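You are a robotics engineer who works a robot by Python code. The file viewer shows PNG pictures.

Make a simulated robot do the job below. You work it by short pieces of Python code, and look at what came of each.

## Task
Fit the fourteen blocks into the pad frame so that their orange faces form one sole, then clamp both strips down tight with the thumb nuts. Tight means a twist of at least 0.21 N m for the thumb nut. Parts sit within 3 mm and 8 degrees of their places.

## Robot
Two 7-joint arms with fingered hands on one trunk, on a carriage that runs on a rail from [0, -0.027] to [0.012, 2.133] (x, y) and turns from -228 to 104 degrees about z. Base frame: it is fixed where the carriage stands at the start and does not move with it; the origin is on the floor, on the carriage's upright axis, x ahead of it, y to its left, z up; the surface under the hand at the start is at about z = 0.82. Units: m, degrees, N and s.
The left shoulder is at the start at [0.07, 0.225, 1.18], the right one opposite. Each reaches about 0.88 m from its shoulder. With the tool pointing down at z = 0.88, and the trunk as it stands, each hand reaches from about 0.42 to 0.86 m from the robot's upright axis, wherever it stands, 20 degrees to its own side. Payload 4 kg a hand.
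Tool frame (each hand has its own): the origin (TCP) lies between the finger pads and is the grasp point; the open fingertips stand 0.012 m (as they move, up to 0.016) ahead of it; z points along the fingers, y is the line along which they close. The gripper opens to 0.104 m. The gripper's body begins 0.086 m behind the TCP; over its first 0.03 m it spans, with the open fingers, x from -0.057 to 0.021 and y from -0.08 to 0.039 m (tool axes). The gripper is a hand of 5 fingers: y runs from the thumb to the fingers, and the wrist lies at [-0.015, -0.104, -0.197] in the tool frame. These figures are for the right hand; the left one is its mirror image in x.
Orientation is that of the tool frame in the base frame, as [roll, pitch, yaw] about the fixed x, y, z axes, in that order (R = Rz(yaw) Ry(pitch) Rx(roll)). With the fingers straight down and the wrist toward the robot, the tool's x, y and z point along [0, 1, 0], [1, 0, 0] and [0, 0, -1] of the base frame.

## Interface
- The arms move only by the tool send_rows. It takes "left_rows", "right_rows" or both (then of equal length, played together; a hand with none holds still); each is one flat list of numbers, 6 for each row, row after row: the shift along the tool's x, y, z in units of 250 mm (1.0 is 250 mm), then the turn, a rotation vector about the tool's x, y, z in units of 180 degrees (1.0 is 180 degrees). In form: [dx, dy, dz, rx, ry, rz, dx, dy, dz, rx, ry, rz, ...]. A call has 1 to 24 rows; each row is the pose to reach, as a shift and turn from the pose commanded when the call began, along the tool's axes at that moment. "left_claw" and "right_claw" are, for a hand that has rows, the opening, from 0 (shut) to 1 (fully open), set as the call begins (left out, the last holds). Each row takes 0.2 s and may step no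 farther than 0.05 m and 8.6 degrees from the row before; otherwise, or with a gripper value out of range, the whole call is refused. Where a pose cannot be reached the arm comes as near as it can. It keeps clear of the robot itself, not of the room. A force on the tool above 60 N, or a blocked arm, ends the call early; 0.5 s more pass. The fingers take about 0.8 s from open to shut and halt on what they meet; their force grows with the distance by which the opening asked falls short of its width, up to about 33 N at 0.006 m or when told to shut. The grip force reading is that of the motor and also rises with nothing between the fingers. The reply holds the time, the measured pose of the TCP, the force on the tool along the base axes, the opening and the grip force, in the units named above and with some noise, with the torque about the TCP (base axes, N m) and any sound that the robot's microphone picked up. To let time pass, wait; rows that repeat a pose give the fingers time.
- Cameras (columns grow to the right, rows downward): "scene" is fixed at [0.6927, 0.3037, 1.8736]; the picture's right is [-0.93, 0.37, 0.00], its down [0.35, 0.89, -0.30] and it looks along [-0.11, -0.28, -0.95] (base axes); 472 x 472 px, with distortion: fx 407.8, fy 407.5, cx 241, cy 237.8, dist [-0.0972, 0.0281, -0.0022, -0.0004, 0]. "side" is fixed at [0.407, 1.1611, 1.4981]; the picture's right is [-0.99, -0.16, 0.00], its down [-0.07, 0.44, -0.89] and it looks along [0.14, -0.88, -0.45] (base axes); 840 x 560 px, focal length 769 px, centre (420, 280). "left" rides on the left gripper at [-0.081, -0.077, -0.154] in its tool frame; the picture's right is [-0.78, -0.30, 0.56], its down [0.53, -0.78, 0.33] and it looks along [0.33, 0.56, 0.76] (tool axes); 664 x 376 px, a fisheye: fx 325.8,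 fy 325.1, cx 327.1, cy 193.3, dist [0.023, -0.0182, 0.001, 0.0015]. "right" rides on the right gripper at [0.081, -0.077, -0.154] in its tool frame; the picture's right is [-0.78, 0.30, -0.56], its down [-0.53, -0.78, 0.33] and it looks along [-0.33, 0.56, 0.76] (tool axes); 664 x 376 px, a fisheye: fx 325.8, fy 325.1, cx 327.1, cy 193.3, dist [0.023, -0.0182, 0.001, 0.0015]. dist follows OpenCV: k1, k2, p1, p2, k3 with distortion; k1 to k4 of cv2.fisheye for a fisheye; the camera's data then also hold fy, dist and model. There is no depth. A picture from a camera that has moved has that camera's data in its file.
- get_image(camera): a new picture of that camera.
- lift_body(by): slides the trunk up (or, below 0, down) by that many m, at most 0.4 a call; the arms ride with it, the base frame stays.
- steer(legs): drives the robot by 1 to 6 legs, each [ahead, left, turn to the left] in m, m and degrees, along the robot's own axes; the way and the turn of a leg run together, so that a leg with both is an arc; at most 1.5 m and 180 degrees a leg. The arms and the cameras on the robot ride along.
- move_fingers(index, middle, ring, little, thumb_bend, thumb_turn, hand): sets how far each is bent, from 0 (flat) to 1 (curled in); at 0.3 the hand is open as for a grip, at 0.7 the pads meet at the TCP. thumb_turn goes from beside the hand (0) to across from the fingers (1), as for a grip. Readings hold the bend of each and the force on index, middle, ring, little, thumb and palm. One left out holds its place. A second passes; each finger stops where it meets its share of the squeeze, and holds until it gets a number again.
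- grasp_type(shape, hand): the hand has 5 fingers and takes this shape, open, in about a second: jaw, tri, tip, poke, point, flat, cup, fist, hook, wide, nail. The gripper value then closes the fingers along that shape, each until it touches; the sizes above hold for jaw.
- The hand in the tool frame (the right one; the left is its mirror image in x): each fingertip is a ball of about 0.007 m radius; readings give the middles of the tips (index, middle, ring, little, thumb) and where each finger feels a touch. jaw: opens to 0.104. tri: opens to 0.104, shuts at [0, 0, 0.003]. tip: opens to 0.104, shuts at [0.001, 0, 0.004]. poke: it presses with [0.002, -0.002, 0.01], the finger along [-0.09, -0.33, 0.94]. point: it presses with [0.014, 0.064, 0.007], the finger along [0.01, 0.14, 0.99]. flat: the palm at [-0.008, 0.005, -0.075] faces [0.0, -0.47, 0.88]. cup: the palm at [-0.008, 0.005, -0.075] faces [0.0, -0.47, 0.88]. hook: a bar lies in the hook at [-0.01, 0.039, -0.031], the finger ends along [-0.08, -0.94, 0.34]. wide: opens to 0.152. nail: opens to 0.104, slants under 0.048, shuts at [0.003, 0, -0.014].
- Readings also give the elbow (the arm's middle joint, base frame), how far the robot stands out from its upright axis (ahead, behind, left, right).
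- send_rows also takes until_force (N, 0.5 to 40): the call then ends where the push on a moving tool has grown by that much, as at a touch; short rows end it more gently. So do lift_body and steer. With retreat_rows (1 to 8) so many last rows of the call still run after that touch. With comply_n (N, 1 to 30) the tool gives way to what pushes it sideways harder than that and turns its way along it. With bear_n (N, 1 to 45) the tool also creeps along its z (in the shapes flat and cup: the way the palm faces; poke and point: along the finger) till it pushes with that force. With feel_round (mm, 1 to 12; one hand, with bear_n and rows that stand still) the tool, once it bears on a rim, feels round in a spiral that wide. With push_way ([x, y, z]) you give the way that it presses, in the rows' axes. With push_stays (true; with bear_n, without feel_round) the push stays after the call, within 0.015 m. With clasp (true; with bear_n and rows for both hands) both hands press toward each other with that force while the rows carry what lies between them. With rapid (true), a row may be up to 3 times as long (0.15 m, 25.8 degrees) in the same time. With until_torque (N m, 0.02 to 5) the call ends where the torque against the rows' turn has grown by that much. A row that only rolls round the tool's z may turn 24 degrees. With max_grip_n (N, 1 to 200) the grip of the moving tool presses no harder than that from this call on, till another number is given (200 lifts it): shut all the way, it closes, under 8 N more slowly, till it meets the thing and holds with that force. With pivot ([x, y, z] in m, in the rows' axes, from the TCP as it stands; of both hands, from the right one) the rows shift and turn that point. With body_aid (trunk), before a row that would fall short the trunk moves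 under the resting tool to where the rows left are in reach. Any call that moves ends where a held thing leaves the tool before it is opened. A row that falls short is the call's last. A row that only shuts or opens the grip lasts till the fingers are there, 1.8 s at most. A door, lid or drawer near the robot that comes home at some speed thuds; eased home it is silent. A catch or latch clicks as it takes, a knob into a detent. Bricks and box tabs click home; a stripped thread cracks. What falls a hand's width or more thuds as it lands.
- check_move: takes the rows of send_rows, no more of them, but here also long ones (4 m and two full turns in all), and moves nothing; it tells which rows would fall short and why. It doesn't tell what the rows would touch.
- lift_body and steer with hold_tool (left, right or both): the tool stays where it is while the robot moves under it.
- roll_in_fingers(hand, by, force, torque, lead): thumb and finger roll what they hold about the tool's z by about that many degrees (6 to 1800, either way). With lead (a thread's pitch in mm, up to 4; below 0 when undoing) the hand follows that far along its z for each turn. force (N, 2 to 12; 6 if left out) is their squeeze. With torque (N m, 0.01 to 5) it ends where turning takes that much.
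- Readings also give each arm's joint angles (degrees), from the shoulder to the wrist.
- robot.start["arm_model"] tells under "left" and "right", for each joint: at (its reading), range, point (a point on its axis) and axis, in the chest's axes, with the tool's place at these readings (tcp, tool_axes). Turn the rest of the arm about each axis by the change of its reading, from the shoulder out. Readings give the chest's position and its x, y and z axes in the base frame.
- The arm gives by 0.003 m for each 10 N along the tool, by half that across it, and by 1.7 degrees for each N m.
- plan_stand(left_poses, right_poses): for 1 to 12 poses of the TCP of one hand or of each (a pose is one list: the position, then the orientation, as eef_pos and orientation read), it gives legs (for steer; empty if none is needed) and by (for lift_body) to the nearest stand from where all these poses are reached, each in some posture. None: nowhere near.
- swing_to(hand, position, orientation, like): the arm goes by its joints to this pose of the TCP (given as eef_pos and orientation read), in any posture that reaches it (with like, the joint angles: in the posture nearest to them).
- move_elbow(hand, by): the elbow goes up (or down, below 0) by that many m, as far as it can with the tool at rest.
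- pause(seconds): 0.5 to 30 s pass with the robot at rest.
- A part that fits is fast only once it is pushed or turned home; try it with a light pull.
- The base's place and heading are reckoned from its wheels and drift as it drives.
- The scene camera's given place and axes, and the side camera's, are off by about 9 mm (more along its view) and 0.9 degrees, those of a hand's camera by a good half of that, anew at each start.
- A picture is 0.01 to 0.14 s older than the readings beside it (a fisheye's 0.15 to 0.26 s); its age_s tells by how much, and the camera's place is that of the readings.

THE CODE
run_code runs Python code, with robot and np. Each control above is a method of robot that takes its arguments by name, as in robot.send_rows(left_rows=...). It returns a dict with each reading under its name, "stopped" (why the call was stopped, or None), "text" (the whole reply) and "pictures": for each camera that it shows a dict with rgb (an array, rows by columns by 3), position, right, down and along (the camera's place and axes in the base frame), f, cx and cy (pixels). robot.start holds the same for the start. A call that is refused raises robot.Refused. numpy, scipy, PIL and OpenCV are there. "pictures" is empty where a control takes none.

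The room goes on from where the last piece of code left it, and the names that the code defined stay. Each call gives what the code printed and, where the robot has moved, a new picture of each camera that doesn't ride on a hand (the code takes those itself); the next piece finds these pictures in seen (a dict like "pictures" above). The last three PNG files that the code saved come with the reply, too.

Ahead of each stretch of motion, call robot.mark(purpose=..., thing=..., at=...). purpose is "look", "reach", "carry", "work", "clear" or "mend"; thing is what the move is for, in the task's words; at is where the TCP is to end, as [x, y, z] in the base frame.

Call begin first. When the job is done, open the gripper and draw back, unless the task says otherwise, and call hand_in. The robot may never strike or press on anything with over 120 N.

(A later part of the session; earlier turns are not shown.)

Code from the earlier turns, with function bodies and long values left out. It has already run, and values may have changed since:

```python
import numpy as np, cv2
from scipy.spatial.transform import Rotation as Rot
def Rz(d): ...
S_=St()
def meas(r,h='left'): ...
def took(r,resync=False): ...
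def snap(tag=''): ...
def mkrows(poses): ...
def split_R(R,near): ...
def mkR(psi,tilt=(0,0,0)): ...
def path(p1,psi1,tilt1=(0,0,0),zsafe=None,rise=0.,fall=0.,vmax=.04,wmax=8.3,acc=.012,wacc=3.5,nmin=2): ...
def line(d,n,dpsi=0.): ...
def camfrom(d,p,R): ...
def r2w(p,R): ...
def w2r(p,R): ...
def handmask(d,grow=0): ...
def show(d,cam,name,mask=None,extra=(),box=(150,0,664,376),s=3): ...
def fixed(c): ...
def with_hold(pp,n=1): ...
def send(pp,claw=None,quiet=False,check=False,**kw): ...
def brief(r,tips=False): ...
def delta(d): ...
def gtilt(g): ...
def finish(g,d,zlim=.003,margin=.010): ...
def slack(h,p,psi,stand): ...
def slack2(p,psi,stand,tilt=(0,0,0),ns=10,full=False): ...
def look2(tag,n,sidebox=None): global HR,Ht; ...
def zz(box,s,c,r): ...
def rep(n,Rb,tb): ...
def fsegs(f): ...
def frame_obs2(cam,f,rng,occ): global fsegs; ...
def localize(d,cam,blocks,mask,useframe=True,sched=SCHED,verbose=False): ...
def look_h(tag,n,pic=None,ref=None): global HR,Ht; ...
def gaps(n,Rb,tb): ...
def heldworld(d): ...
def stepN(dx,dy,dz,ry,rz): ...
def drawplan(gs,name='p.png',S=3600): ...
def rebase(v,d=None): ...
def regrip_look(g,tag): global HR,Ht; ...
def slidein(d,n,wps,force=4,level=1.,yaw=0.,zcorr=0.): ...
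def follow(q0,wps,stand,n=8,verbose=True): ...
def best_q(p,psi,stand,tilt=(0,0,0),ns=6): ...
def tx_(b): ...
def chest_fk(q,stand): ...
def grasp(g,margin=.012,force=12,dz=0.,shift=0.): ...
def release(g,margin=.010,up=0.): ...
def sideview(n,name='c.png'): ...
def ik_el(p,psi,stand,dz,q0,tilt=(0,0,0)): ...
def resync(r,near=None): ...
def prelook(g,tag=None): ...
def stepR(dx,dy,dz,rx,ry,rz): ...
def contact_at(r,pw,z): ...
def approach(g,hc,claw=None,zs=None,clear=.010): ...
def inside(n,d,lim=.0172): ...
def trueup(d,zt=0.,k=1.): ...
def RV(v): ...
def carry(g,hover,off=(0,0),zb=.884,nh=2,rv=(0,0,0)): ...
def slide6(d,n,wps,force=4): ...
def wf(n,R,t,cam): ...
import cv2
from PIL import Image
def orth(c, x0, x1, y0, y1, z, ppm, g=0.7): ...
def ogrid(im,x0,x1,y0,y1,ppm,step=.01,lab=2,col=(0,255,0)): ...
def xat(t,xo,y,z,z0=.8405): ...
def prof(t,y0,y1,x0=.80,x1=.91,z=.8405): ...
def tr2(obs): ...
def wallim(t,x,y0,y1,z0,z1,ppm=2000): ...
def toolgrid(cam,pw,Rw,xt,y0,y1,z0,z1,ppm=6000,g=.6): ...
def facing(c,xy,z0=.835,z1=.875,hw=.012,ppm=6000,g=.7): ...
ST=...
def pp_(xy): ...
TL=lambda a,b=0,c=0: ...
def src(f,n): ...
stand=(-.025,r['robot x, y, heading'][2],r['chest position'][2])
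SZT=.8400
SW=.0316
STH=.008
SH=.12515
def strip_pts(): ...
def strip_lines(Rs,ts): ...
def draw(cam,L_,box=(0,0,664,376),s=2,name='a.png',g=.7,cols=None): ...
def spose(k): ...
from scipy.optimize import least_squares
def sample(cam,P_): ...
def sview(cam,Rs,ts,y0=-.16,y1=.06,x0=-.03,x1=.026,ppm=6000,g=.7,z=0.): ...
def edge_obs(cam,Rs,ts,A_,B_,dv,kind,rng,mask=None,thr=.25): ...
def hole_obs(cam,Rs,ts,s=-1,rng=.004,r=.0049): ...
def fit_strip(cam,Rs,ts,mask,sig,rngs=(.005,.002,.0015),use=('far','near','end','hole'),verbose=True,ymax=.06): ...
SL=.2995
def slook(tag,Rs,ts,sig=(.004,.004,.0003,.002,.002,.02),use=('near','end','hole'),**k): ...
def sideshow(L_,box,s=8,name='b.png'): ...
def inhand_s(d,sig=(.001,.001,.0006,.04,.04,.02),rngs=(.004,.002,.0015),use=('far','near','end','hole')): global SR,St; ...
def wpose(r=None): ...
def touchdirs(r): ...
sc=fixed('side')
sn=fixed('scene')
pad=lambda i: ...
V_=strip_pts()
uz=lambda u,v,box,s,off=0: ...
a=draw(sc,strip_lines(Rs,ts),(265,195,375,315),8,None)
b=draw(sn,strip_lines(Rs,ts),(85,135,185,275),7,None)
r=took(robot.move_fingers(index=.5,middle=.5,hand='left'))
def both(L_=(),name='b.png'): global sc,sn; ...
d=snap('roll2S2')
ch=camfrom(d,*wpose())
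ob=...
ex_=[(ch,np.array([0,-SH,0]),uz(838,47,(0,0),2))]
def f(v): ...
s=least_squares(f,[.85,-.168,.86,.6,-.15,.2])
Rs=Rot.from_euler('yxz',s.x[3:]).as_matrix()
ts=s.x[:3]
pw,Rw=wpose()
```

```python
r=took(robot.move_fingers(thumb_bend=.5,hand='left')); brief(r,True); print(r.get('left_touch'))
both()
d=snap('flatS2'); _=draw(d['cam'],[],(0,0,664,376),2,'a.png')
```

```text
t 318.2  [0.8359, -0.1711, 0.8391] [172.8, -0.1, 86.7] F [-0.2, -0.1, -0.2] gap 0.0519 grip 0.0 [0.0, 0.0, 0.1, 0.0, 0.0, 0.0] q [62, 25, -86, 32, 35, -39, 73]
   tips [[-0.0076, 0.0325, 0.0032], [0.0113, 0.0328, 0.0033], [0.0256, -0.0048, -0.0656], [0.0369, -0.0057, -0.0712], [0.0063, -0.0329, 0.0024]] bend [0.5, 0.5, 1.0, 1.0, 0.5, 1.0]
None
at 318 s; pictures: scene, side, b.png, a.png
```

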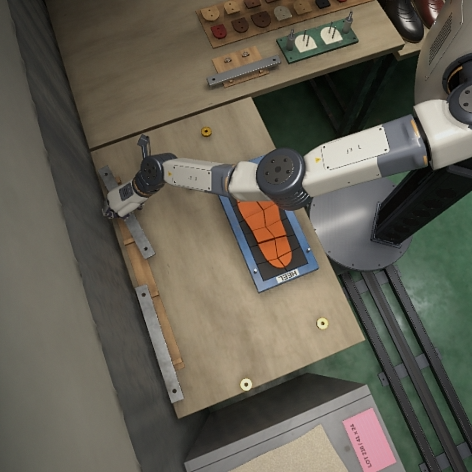

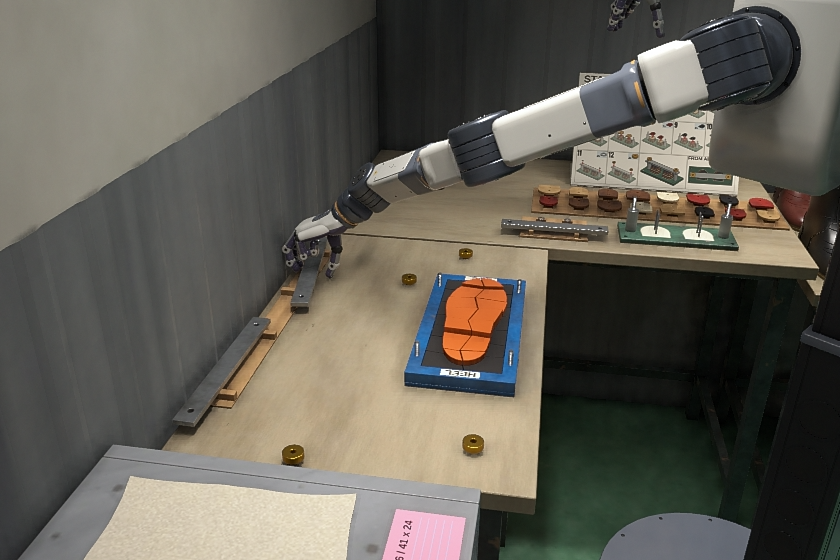

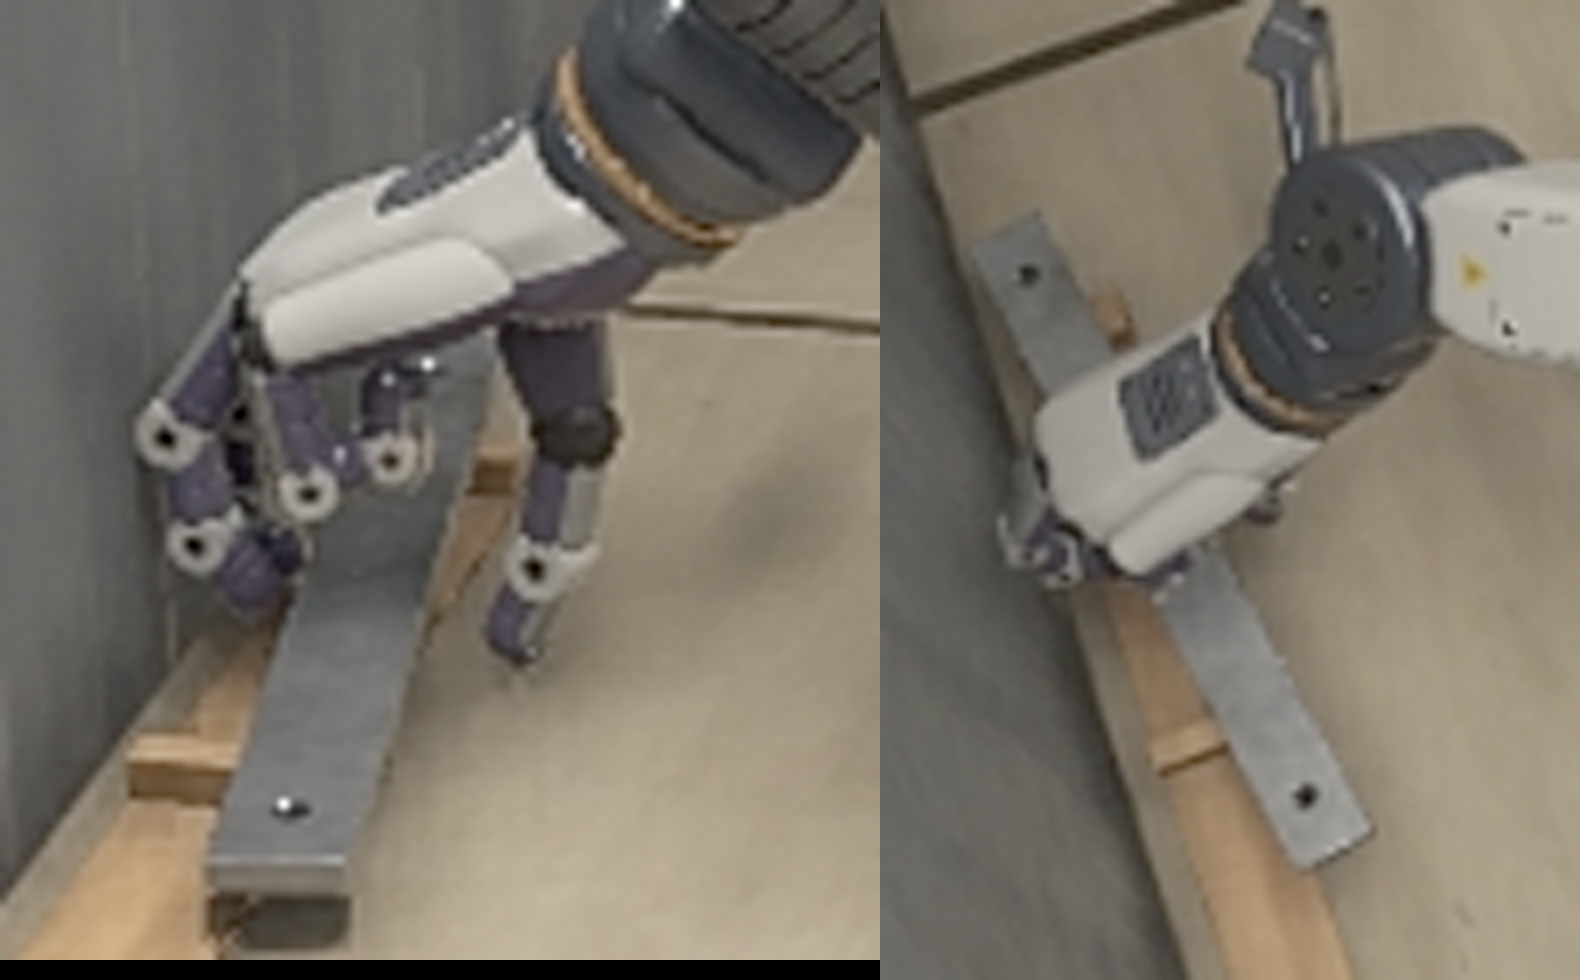

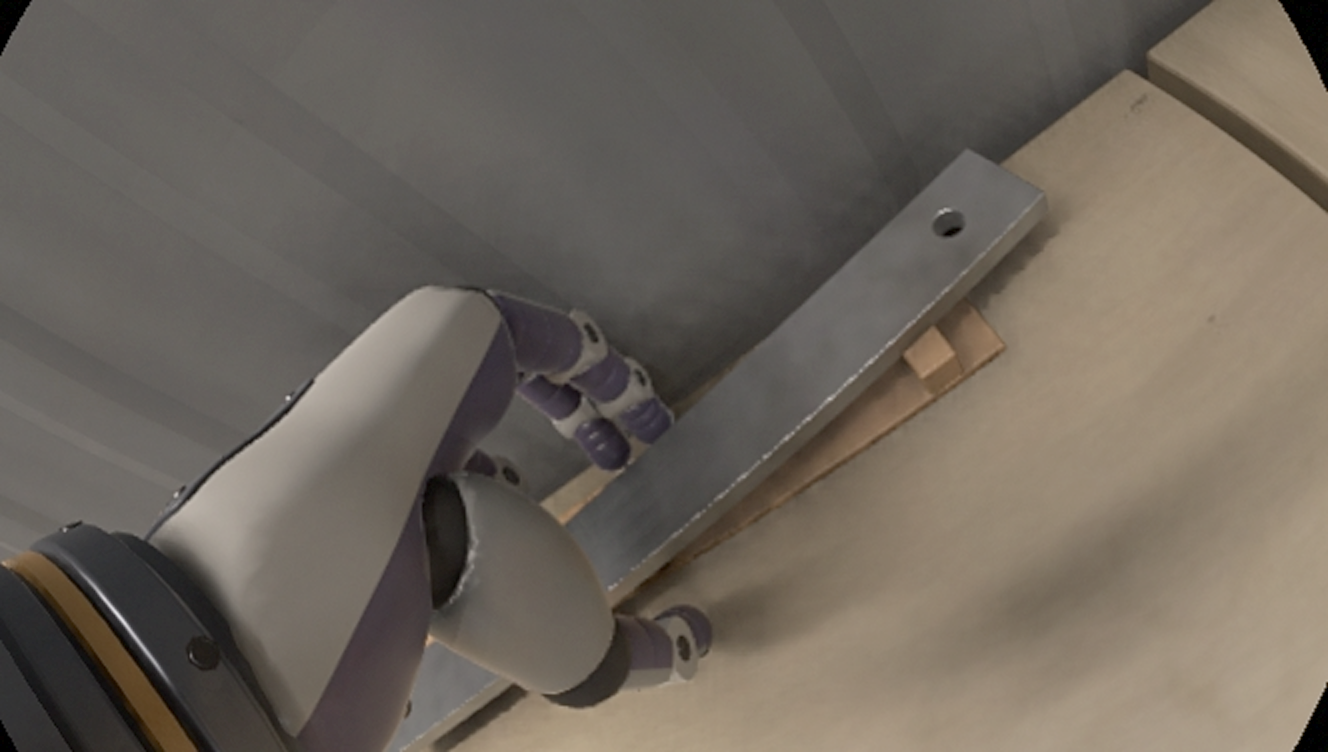

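```python
ZC=.0010
h1=sn.back(uz(1307,797,(85,135),7,880)[None],SZT)[0]; h2=sn.back(uz(1028,274,(85,135),7,880)[None],SZT)[0]; print(h1,h2,(h1+h2)/2,np.linalg.norm(h1-h2),np.degrees(np.arctan2(-(h1-h2)[0],(h1-h2)[1])))
a0=np.degrees(np.arctan2(-(h1-h2)[0],(h1-h2)[1]))
d=slook('flat2S2',Rz(a0),(h1+h2)/2-[.003,0,0],use=('near','end','hole'))
d=slook('flat2S2',d['Rs'],d['ts'],use=('near','end','hole','far'),rngs=(.0015,.0015))
Image.fromarray(sview(d['c0'],d['Rs'],d['ts'],y1=.15,ppm=4500)).save('a.png')
print(S_.p,meas(S_.r)[0],split_R(S_.R,S_.psi))
```

```text
[ 0.8234 -0.0372  0.84  ] [ 0.8615 -0.2855  0.84  ] [ 0.8425 -0.1614  0.84  ] 0.2512743906706912 8.729938346429302
   strip moved [1.26 0.73 0.06] [-0.04  0.01  0.11] sd [0.25 0.21 0.29] [0.11 0.11 0.13]
    {'ridge': (13, 0.01, 0.04), 'end': (3, 0.31, 0.22)} hole (array([-0.05,  0.05,  0.  ]), np.float64(3.0))
   TCP [ 0.8363 -0.1673  0.8351] strip [ 0.8406 -0.1605  0.8401] [-0.04  0.    8.84] tips from strip (mm) [[25.0, -20.4, -4.1], [29.3, -2.0, -4.1], [-35.6, 6.9, -11.5]]
   strip moved [-0.01 -0.13  0.01] [-0.01  0.01 -0.02] sd [0.24 0.19 0.28] [0.11 0.11 0.13]
    {'far': (9, 0.04, 0.15), 'ridge': (13, 0.03, 0.05), 'end': (3, 0.16, 0.25)} hole (array([-0.35,  0.15,  0.  ]), np.float64(3.0))
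   TCP [ 0.8363 -0.1673  0.8351] strip [ 0.8406 -0.1606  0.8401] [-0.05  0.01  8.81] tips from strip (mm) [[25.0, -20.2, -4.1], [29.3, -1.8, -4.1], [-35.6, 7.0, -11.5]]
[ 0.8336 -0.1704  0.8367] [ 0.8359 -0.1711  0.8391] (np.float64(-3.4), array([-0.1222,  0.    ,  0.    ]))
at 318 s; pictures: a.png
```

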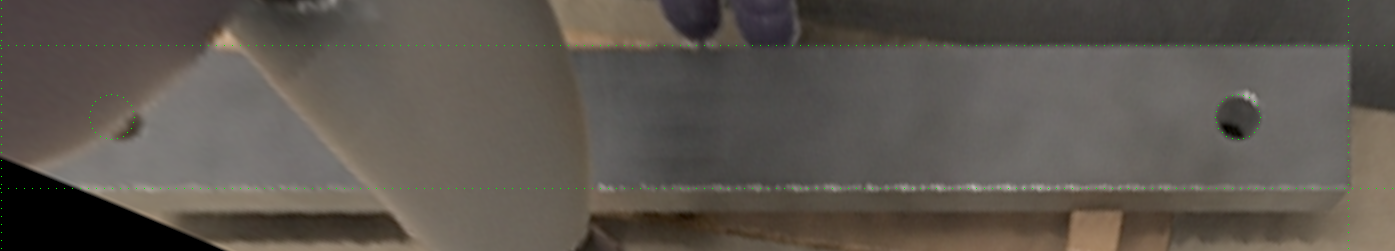

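```python
ZC=.0014
Rs,ts=d['Rs'],d['ts'].copy(); ts[0]+=.0003; pw,Rw=wpose()
tgt=ts+Rs@np.array([-.0017,0,-.0011]); print(tgt-pw)
def moveby(dv,psi1,t1,prof):
    p0=S_.p.copy(); psi0,t0=split_R(S_.R,S_.psi); t1=np.array(t1); ps=[];pz=[]
    for a,b,c_ in prof:
        ps.append((p0+dv*np.array([a,a,b]),mkR(psi0+(psi1-psi0)*c_,t0+(t1-t0)*c_))); pz.append(psi0+(psi1-psi0)*c_)
    return ps,pz
r=send(moveby(tgt-pw,8.8,TL(-3),[(.25,.3,.2),(.6,.7,.55),(.9,.95,.88),(1,1,1),(1,1,1),(1,1,1)]),claw=.047/.104,until_force=5); brief(r,True)
d=slook('in3S2',Rs,ts,use=('near','end','hole','far'))
_=sideshow(strip_lines(d['Rs'],d['ts']+[.002,0,0]),(265,195,375,315))
```

```text
[0.0029 0.0064 0.0035]
t 319.6  [0.8381, -0.1648, 0.8429] [177.0, 0.0, 98.4] F [-0.6, 0.2, -0.1] gap 0.0455 grip 0.1 [0.1, 0.1, 0.0, 0.1, 0.1, 0.0] q [64, 17, -81, 16, 40, -43, 70]
t 319.6  [0.8381, -0.1648, 0.8429] [177.0, 0.0, 98.4] F [-0.6, 0.2, -0.1] gap 0.0455 grip 0.1 [0.1, 0.1, 0.0, 0.1, 0.1, 0.0] q [64, 17, -81, 16, 40, -43, 70]
   tips [[-0.0085, 0.0308, 0.004], [0.0091, 0.0295, 0.0033], [0.0244, -0.0066, -0.0554], [0.0369, -0.0074, -0.0619], [-0.0001, -0.0305, 0.0029]] bend [0.52, 0.52, 0.95, 0.96, 0.53, 1.0]
   strip moved [-0.1   0.18 -0.13] [ 0.04  0.01 -0.18] sd [0.18 0.16 0.27] [0.11 0.11 0.1 ]
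    {'far': (10, -0.01, 0.07), 'ridge': (13, 0.04, 0.05), 'end': (3, -0.12, 0.16)} hole (array([-0.65, -0.05,  0.  ]), np.float64(3.0))
   TCP [ 0.8385 -0.161   0.8393] strip [ 0.8408 -0.1604  0.8399] [-0.01  0.03  8.64] tips from strip (mm) [[28.6, -8.8, -3.0], [27.3, 8.8, -2.4], [-32.7, -0.2, -5.2]]
at 320 s; pictures: scene, side, b.png
```

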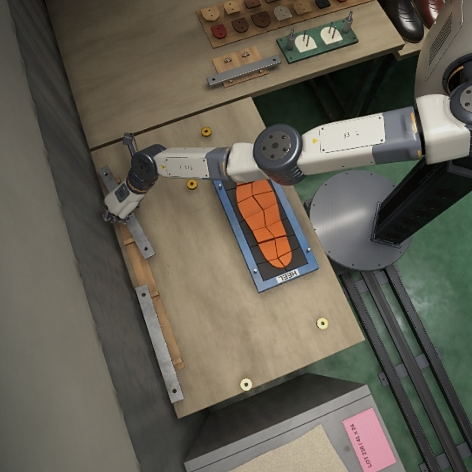

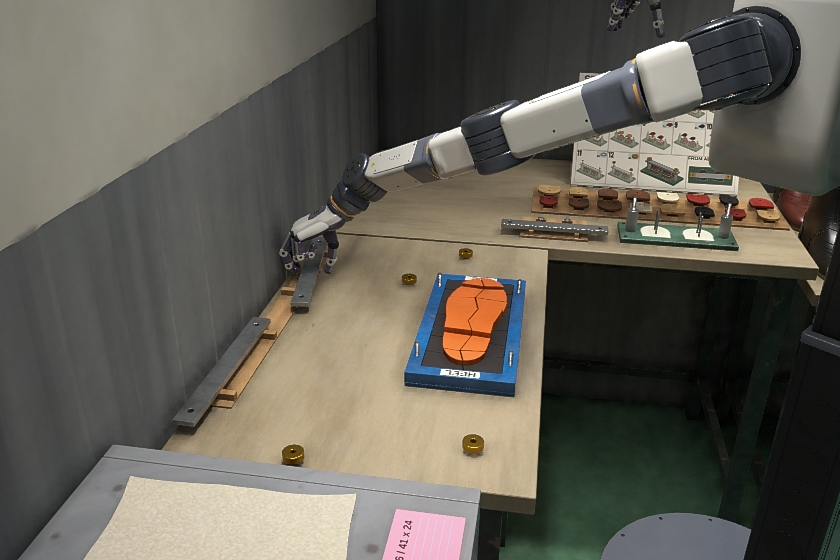

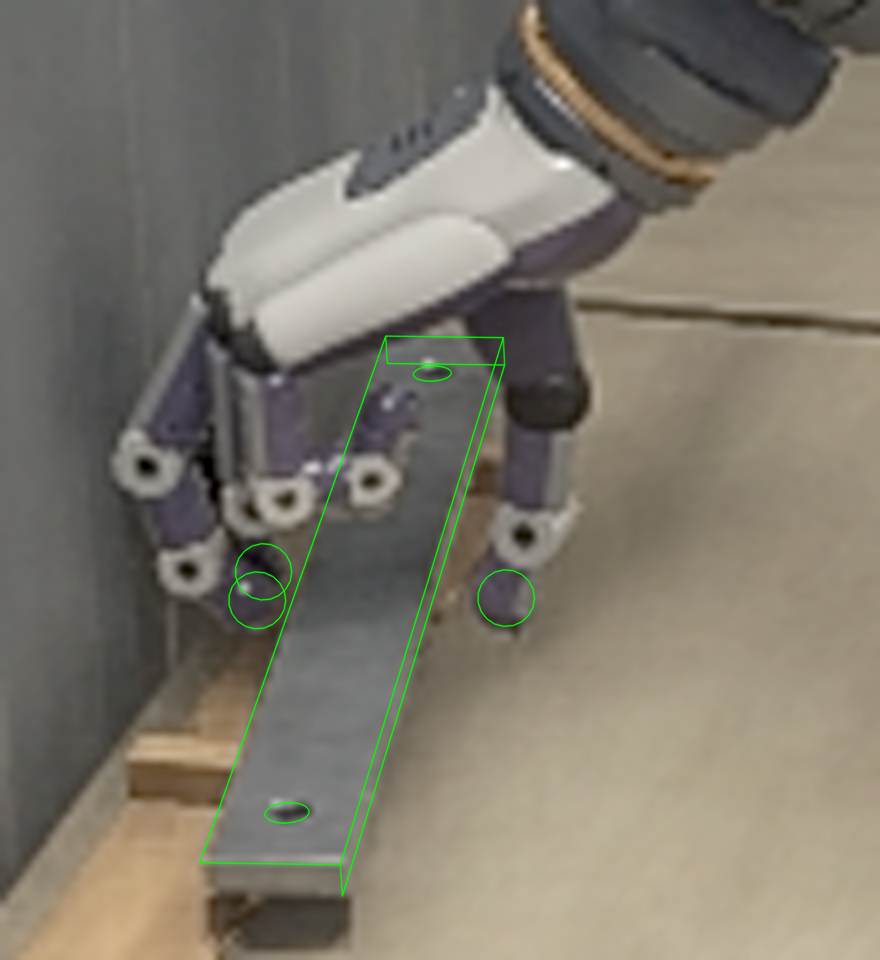

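```python
r=send(with_hold(line([0,0,-.0005],1),7),claw=0,max_grip_n=11); brief(r,True); print(r.get('left_touch'),r['left_moment']); touchdirs(r)
d=slook('grip4S2',d['Rs'],d['ts'],use=('near','end','hole','far'))
_=draw(d['c0'],strip_lines(d['Rs'],d['ts']),(220,90,600,376),4,'a.png')
```

```text
t 322.2  [0.8381, -0.1661, 0.8429] [177.0, -0.1, 99.0] F [-0.7, 1.0, 0.4] gap 0.0273 grip 10.2 [4.7, 5.0, 0.0, 0.0, 10.0, 0.0] q [64, 16, -81, 14, 41, -43, 70]
t 322.2  [0.8381, -0.1661, 0.8429] [177.0, -0.1, 99.0] F [-0.7, 1.0, 0.4] gap 0.0273 grip 10.2 [4.7, 5.0, 0.0, 0.0, 10.0, 0.0] q [64, 16, -81, 14, 41, -43, 70]
   tips [[-0.0079, 0.0211, 0.0042], [0.0085, 0.021, 0.0042], [0.0253, -0.0044, -0.0646], [0.0373, -0.0046, -0.0701], [0.0005, -0.0208, 0.0024]] bend [0.59, 0.59, 1.0, 1.0, 0.6, 1.0]
[[-0.0085, 0.0158, 0.0038], [0.0087, 0.0168, 0.0043], None, None, [0.0001, -0.0154, 0.0027]] [0.0, 0.0, 0.02]
   finger 0 touch from ball centre (world mm) [-5.2 -1.4  0.1] elev 1.0
   finger 1 touch from ball centre (world mm) [-4.2 -0.5 -0.3] elev -4.0
   finger 4 touch from ball centre (world mm) [ 5.4  0.4 -0. ] elev -0.0
   strip moved [-1.29 -1.66  0.08] [-0.02 -0.02  0.11] sd [0.21 0.15 0.27] [0.11 0.11 0.11]
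    {'far': (10, 0.14, 0.23), 'ridge': (11, -0.01, 0.04), 'end': (3, -0.01, 0.09)} hole (array([-0.25,  0.05,  0.  ]), np.float64(3.0))
   TCP [ 0.8385 -0.1623  0.8393] strip [ 0.8398 -0.1623  0.84  ] [-0.03 -0.    8.74] tips from strip (mm) [[20.1, -7.6, -3.9], [19.9, 8.8, -3.8], [-21.9, 0.6, -4.2]]
at 322 s; pictures: scene, side, a.png
```

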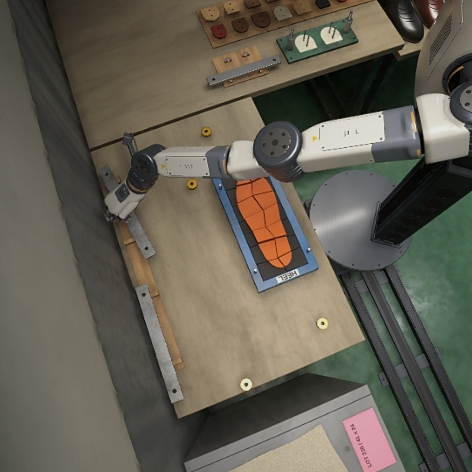

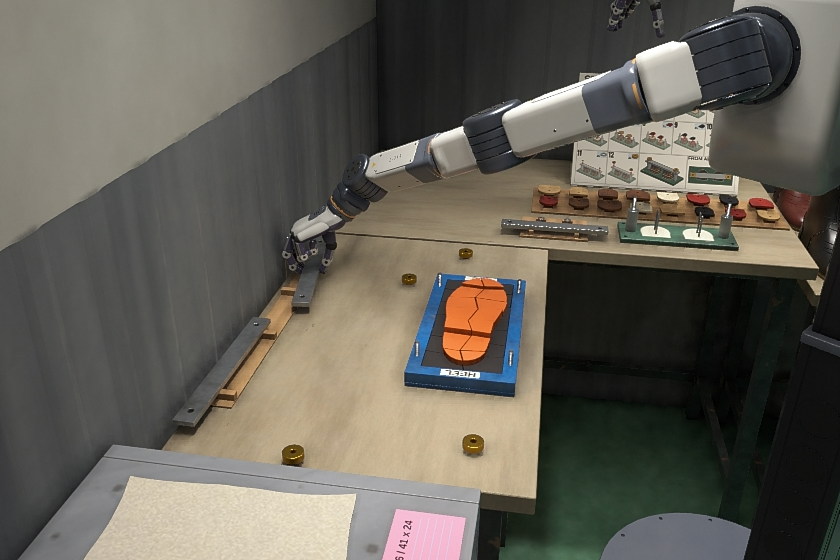

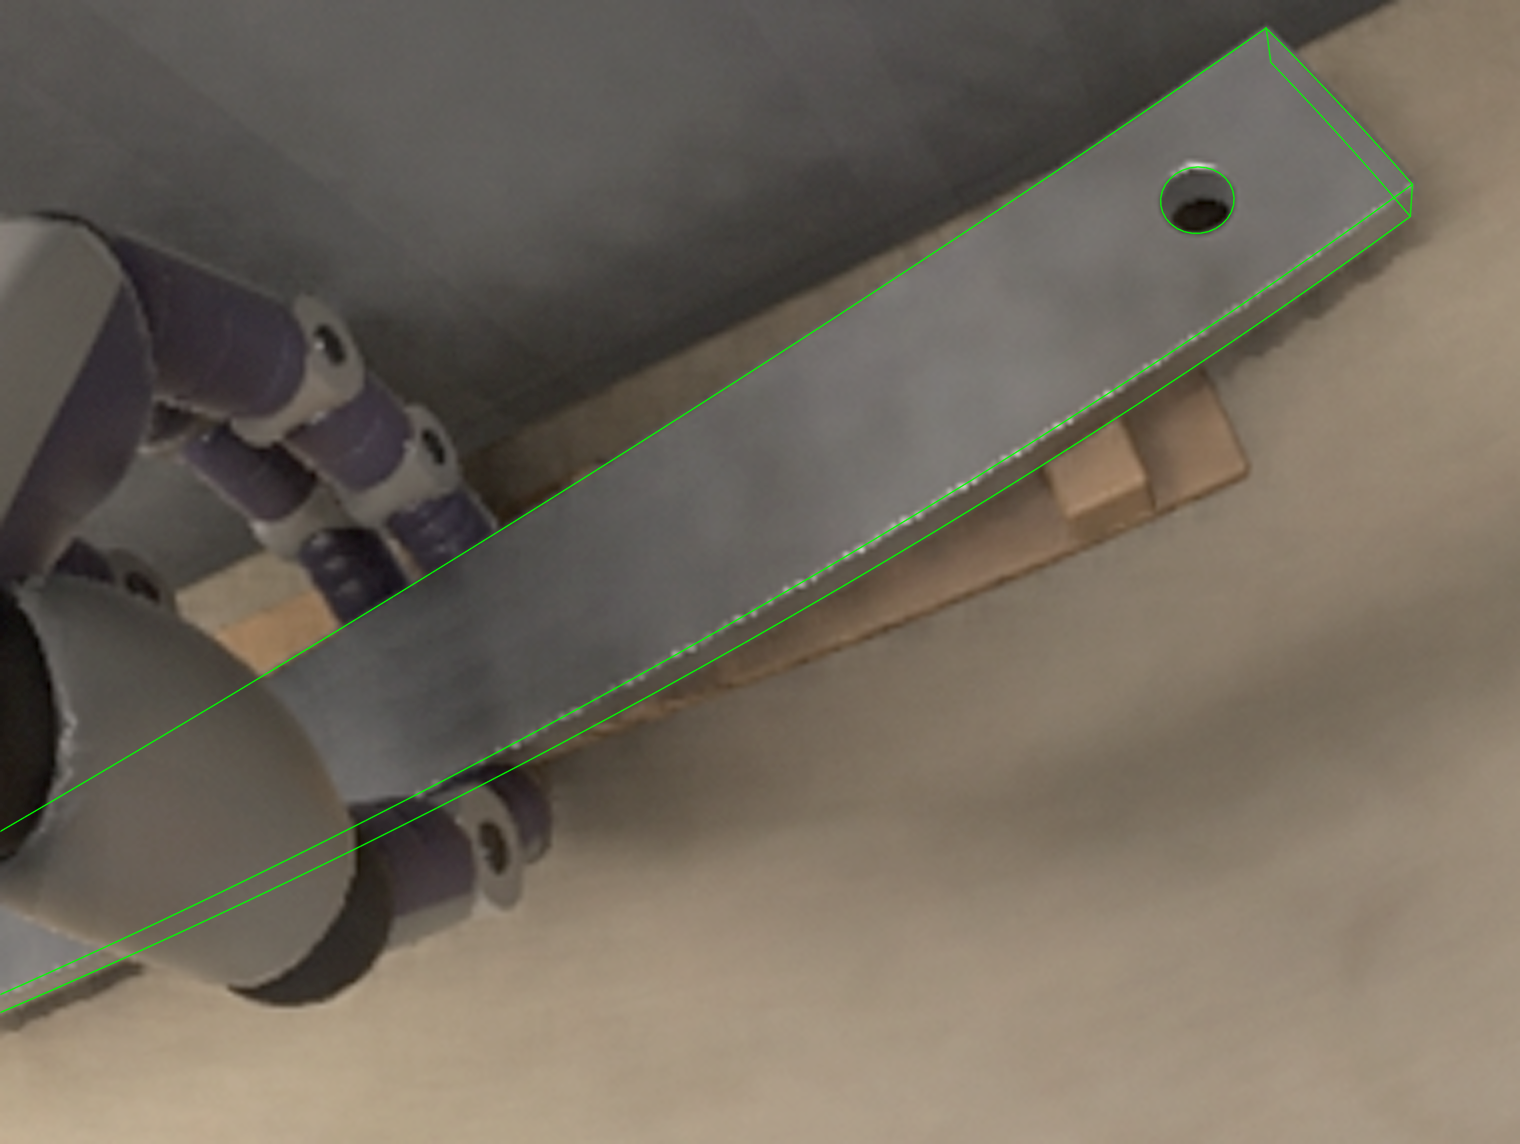

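```python
pw,Rw=wpose(); SR=Rw.T@d['Rs']; St=Rw.T@(d['ts']-pw); SR0,St0=SR.copy(),St.copy()
robot.mark(purpose='carry',thing='the first strip',at=[.432,-.002,.87])
p0=S_.p.copy(); ps=[(p0+np.array([-a,0,b])/1000,S_.R.copy()) for a,b in [(0,2),(0,5),(.3,8),(.5,10),(.5,10),(.5,10),(.5,10)]]
r=send((ps,[S_.psi]*len(ps))); brief(r,True); print(r.get('left_touch'),r['left_moment'],r.get('left_mean force')); touchdirs(r)
d=snap('up2S2'); inhand_s(d)
_=draw(d['c0'],strip_lines(d['Rs'],d['ts']),(220,60,620,376),4,'a.png')
_=sideshow(strip_lines(d['Rs'],d['ts']+[.002,0,0]),(265,195,375,315))
```

```text
t 323.7  [0.8367, -0.167, 0.8515] [177.0, -0.1, 99.0] F [-0.6, 0.1, -2.9] gap 0.0272 grip 11.0 [5.0, 4.8, 0.1, 0.0, 9.8, 0.0] q [64, 19, -82, 22, 39, -46, 73]
t 323.7  [0.8367, -0.167, 0.8515] [177.0, -0.1, 99.0] F [-0.6, 0.1, -2.9] gap 0.0272 grip 11.0 [5.0, 4.8, 0.1, 0.0, 9.8, 0.0] q [64, 19, -82, 22, 39, -46, 73]
   tips [[-0.0079, 0.0211, 0.0042], [0.0085, 0.021, 0.0042], [0.0253, -0.0044, -0.0646], [0.0373, -0.0046, -0.0701], [0.0005, -0.0208, 0.0024]] bend [0.59, 0.59, 1.0, 1.0, 0.6, 1.0]
[[-0.0077, 0.0173, 0.0045], [0.0092, 0.0159, 0.0037], None, None, [-0.0001, -0.0165, 0.0031]] [-0.04, 0.0, -0.01] [-0.25, -0.1, -1.92]
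   finger 0 touch from ball centre (world mm) [-3.8 -0.4 -0.5] elev -7.0
   finger 1 touch from ball centre (world mm) [-5.2 -0.1  0.2] elev 3.0
   finger 4 touch from ball centre (world mm) [ 4.4  0.1 -0.5] elev -6.0
   strip moved [-0.12  0.25 -0.05] [-1.34 -0.18  0.48] sd [0.33 0.27 0.55] [0.37 0.56 0.22]
    {'far': (10, 0.02, 0.04), 'ridge': (11, 0.03, 0.06), 'end': (3, 0.04, 0.1)} hole (array([-0.35,  0.25,  0.  ]), np.float64(3.0))
   strip [ 0.8382 -0.1629  0.8486] [-1.36 -0.28  9.23] since the grip [-0.1  0.2 -0.1] [-1.34 -0.18  0.48]
at 324 s; pictures: scene, side, a.png, b.png
```

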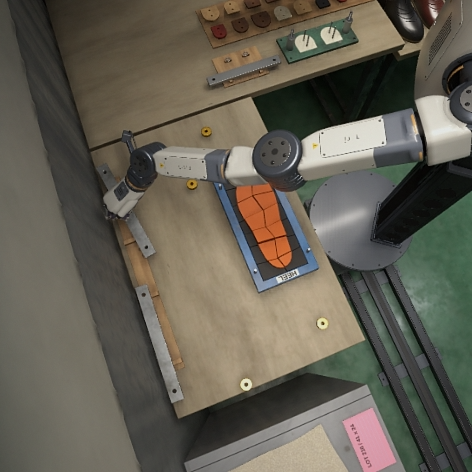

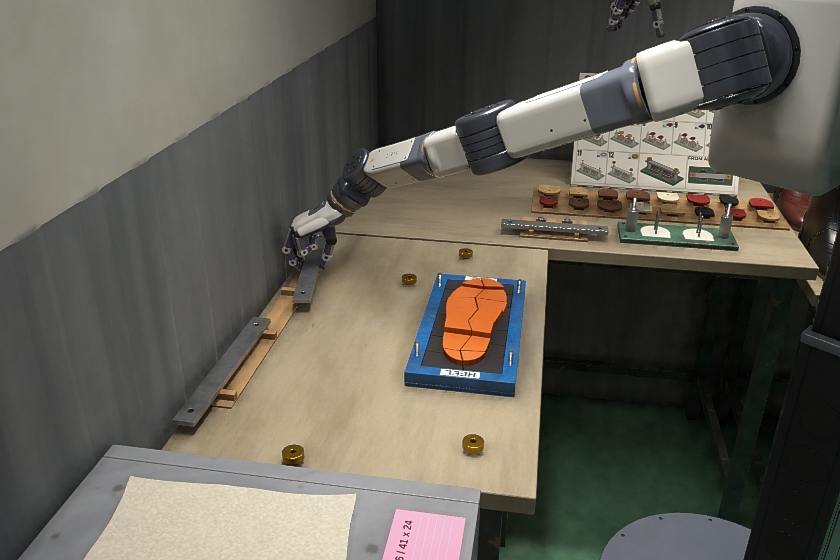

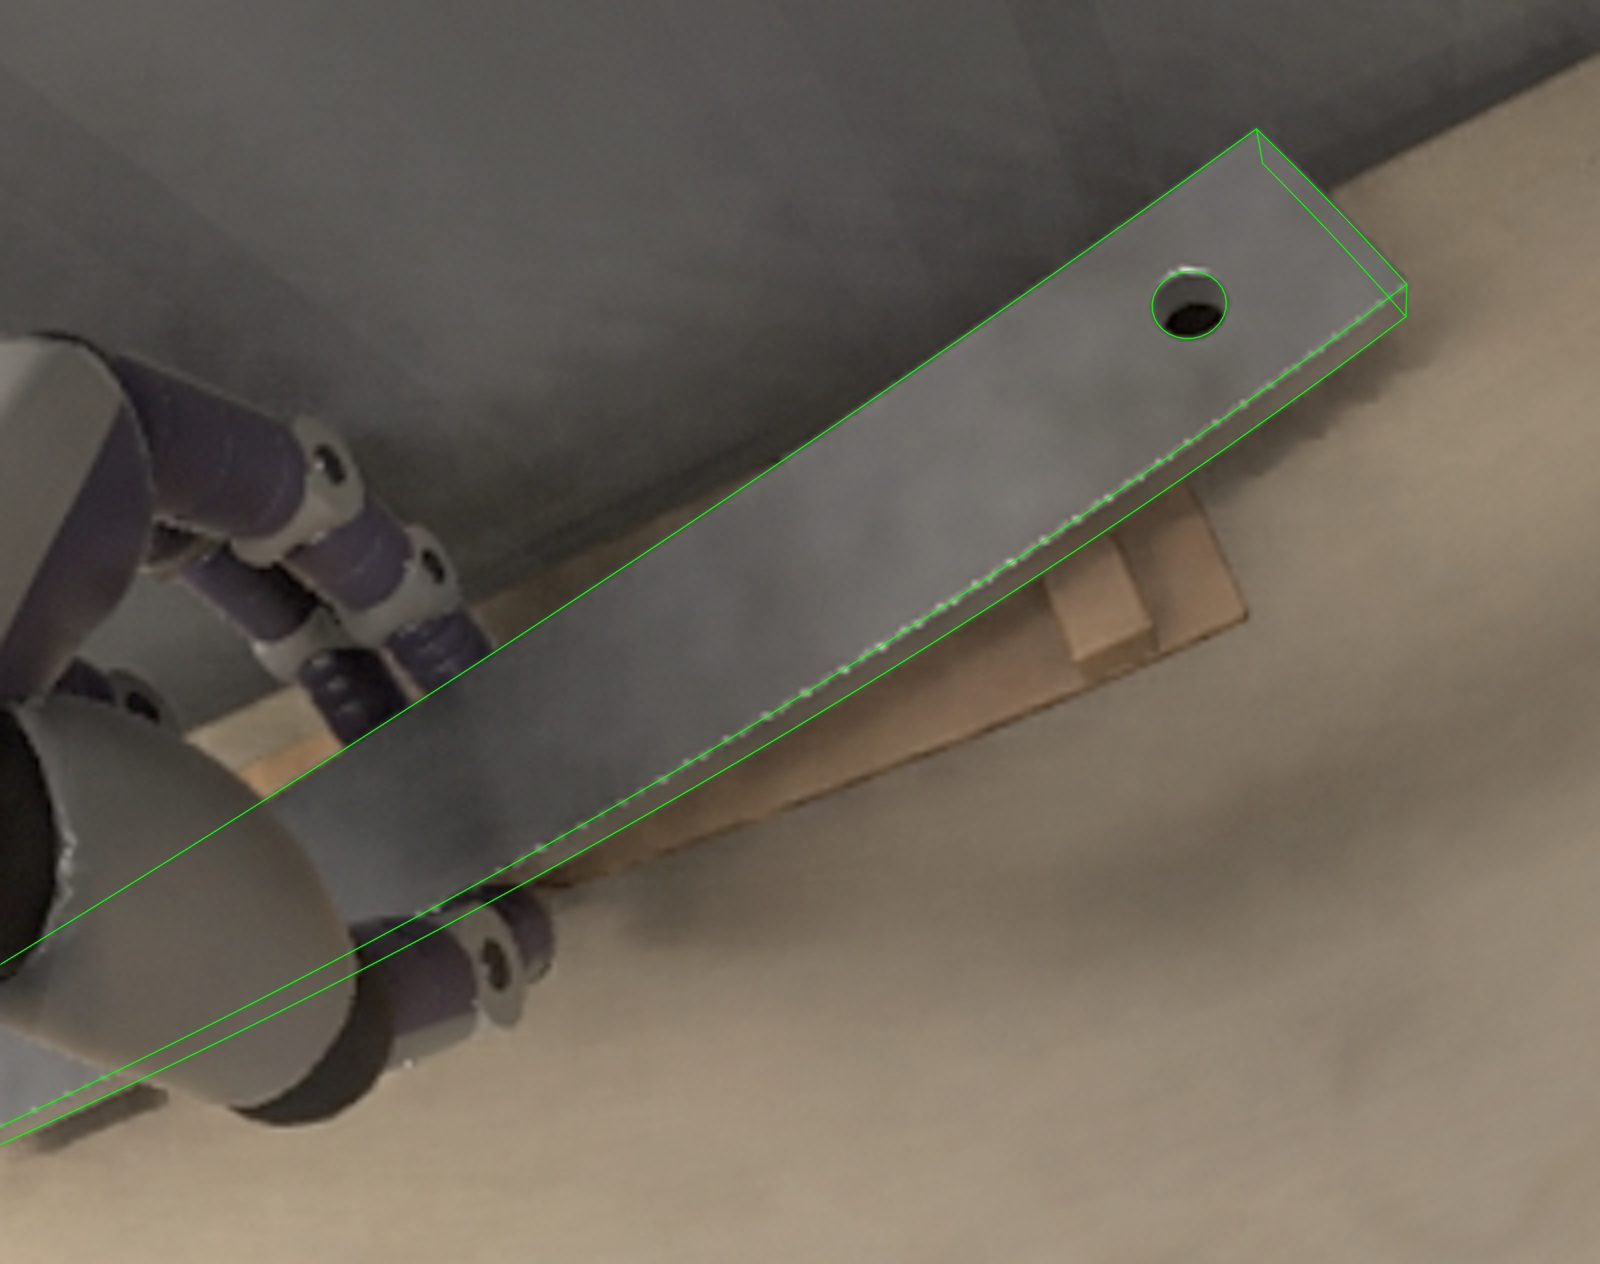

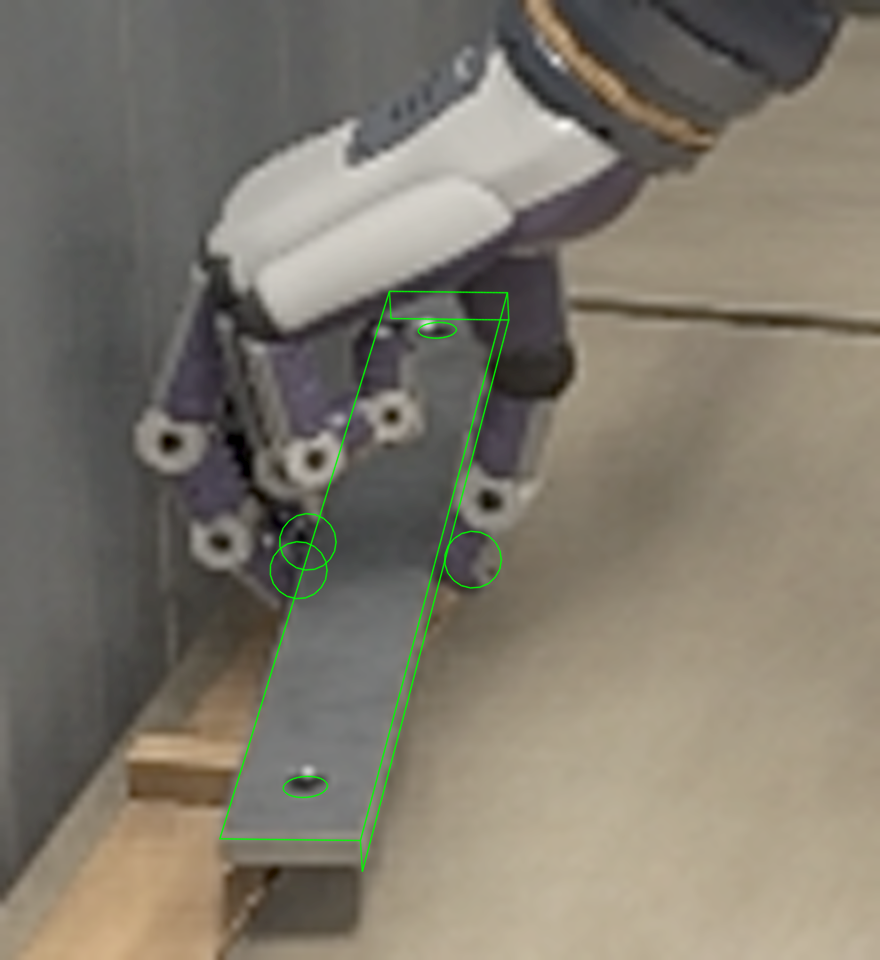

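```python
def tool_for(Rs_,ts_):
    Rw=Rs_@SR.T; return ts_-Rw@St,Rw
def cmd_for(Rs_,ts_):
    p,R=w2r(*tool_for(Rs_,ts_)); psi,t=split_R(R,S_.psi); return p,psi,t
NEAR=np.r_[(ST['NT']+ST['NH'])/2,0]; FAR=np.r_[(ST['FT']+ST['FH'])/2,0]; print(NEAR,FAR)
q0=np.radians(S_.r['left_joint angles'])
for z in (.905,.885,.865):
    p,psi,t=cmd_for(np.eye(3),NEAR+[0,0,z])
    for st in (stand,(-.025,-21,1.313)):
        b=best_q(p,psi,st,t,ns=5); print(z,st[1],b[0],b[2],np.degrees(b[1]).round())
p,psi,t=cmd_for(np.eye(3),NEAR+[0,0,.887])
pp=with_hold(path(p,psi,t,zsafe=.905,vmax=.032,acc=.007),3); print(len(pp[0]))
k=np.unique(np.linspace(0,len(pp[0])-1,24).round().astype(int))
print(robot.check_move(left_rows=mkrows([pp[0][i] for i in k]))['text'])
```

```text
[0.4324 0.0021 0.    ] [0.5809 0.0023 0.    ]
0.905 -37.7 4 4 [  49.   64. -103.  140.    6.  -98.  124.]
0.905 -21 13 4 [ 34.  46. -78. 131.   3. -99.  96.]
0.885 -37.7 7 4 [ 34.  64. -89. 137.   1. -97. 119.]
0.885 -21 16 4 [ 41.  47. -88. 128.   4. -96. 103.]
0.865 -37.7 10 4 [ 28.  62. -85. 133.  -1. -95. 118.]
0.865 -21 18 4 [ 31.  45. -79. 125.  -1. -93.  98.]
23
every row is in reach
left fingertips at the last pose, as now bent (base frame): [[0.453, -0.011, 0.889], [0.454, 0.006, 0.89], [0.424, 0.02, 0.958], [0.424, 0.032, 0.963], [0.411, -0.003, 0.888]]
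at 324 s; pictures: scene, side
```

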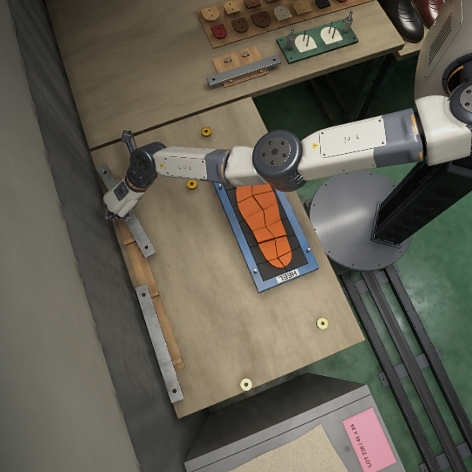

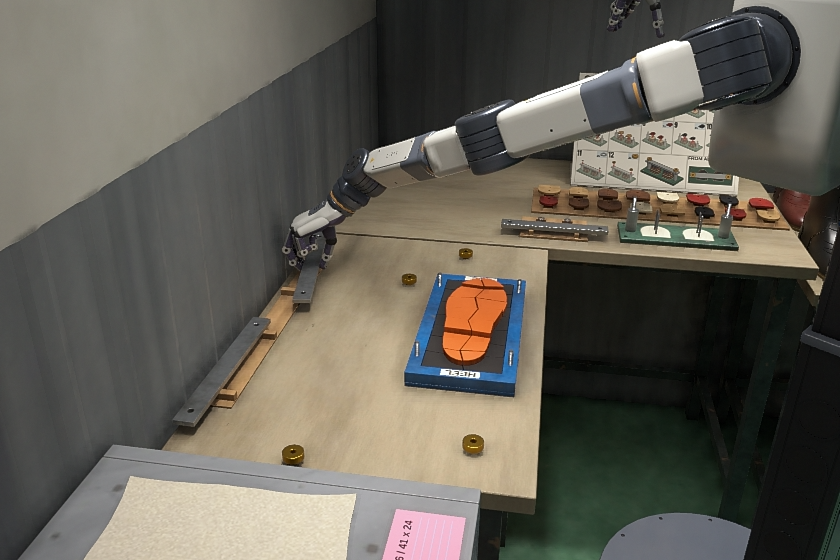

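```python
p,psi,t=cmd_for(np.eye(3),FAR+[0,0,.886]); p=p-[.002,0,.0015]
robot.mark(purpose='carry',thing='the first strip',at=[float(x) for x in p-[0,0,.02]])
pp=with_hold(path(p,psi,t,zsafe=.900,vmax=.03,acc=.007),3); print(len(pp[0]))
r=send(pp,check=True); print(r.get('left_touch'),r.get('left_mean force'))
def stripmask(d,grow=5):
    c=camfrom(d,np.zeros(3),np.eye(3)); m=np.zeros((376,664),np.uint8)
    for y in np.arange(-SL/2,SL/2-.001,.01):
        Pq=np.array([[a,b,z] for a in (-SW/2,SW/2) for b in (y,y+.01) for z in (0,-STH)])@SR.T+St
        cv2.fillConvexPoly(m,cv2.convexHull(c.proj(Pq).round().astype(np.int32)),1)
    return cv2.dilate(m,np.ones((2*grow+1,)*2,np.uint8))==0
LAID=[]
def laidmask(c,grow=5):
    m=np.zeros((376,664),np.uint8)
    for ts_ in LAID:
        for y in np.arange(-SL/2,SL/2-.001,.01):
            Pq=np.array([[a,b,z] for a in (-SW/2,SW/2) for b in (y,y+.01) for z in (0,-STH)])+ts_
            cv2.fillConvexPoly(m,cv2.convexHull(c.proj(Pq).round().clip(-2000,2000).astype(np.int32)),1)
    return cv2.dilate(m,np.ones((2*grow+1,)*2,np.uint8))==0
def look_s(tag,C,pic=None,**k):
    d=pic or snap(tag); c=camfrom(d,*r2w(d['pm']-[0,0,.0011],d['Rm'])); m=handmask(d,2)&stripmask(d)&laidmask(c); d['mask']=m
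    localize(d,c,[],m); delta(d); inhand_s(d,**k)
    for nm,s_ in (('toe',-1),('heel',1)):
        hb=d['Rs']@np.array([0,s_*SH,-STH])+d['ts']; print('   ',nm,'hole - stud',((hb-np.r_[C[:2]+[0,s_*SH],.8672])*1000).round(2))
    return d
def stud_lines():
    th=np.linspace(0,2*np.pi,24); return [np.c_[xy[0]+r_*np.cos(th),xy[1]+r_*np.sin(th),0*th+z] for xy in ST.values() for r_,z in ((.003,.8672),(.004,.8418))]
d=look_s('hovS2',FAR)
show(d,d['loc'],'c.png',box=(0,0,664,376),s=2)
L_=strip_lines(d['Rs'],d['ts']); _=draw(d['loc'],L_+stud_lines(),(264,76,664,376),4,'a.png')
sc=fixed('side'); _=draw(sc,L_+stud_lines(),(385,235,485,375),8,'b.png')
```

```text
19
t 327.6  [0.5807, -0.0042, 0.8918] [177.1, -1.8, 89.8] F [0.3, -0.3, -2.2] gap 0.0269 grip 11.4 [4.9, 5.0, 0.0, 0.0, 9.8, 0.0] q [52, 70, -92, 119, 17, -75, 108]
[[-0.009, 0.0168, 0.0039], [0.0095, 0.0157, 0.0039], None, None, [-0.0011, -0.0164, 0.0029]] [-0.26, -0.07, -1.88]
hovS2 seen-cmd [-0.  -3.1  2.6] [ 0.2 -0.1  0.1] meas-cmd [ 3.3 -2.5  4.1] sd 2.0 (52, 0.04) {}
   strip moved [-0.08 -0.03  0.07] [0.56 0.12 0.41] sd [0.33 0.28 0.56] [0.4  0.58 0.23]
    {'far': (10, 0.03, 0.09), 'ridge': (11, 0.01, 0.08), 'end': (3, -0.04, 0.24)} hole (array([-0.15,  0.05,  0.  ]), np.float64(3.0))
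   strip [ 0.5789 -0.0008  0.8871] [0.81 0.04 0.48] since the grip [-0.2  0.2  0. ] [-0.79 -0.05  0.89]
    toe hole - stud [-1.05 -2.97 10.19]
    heel hole - stud [-3.13 -3.   13.71]
at 328 s; pictures: scene, side, c.png, a.png, b.png
```

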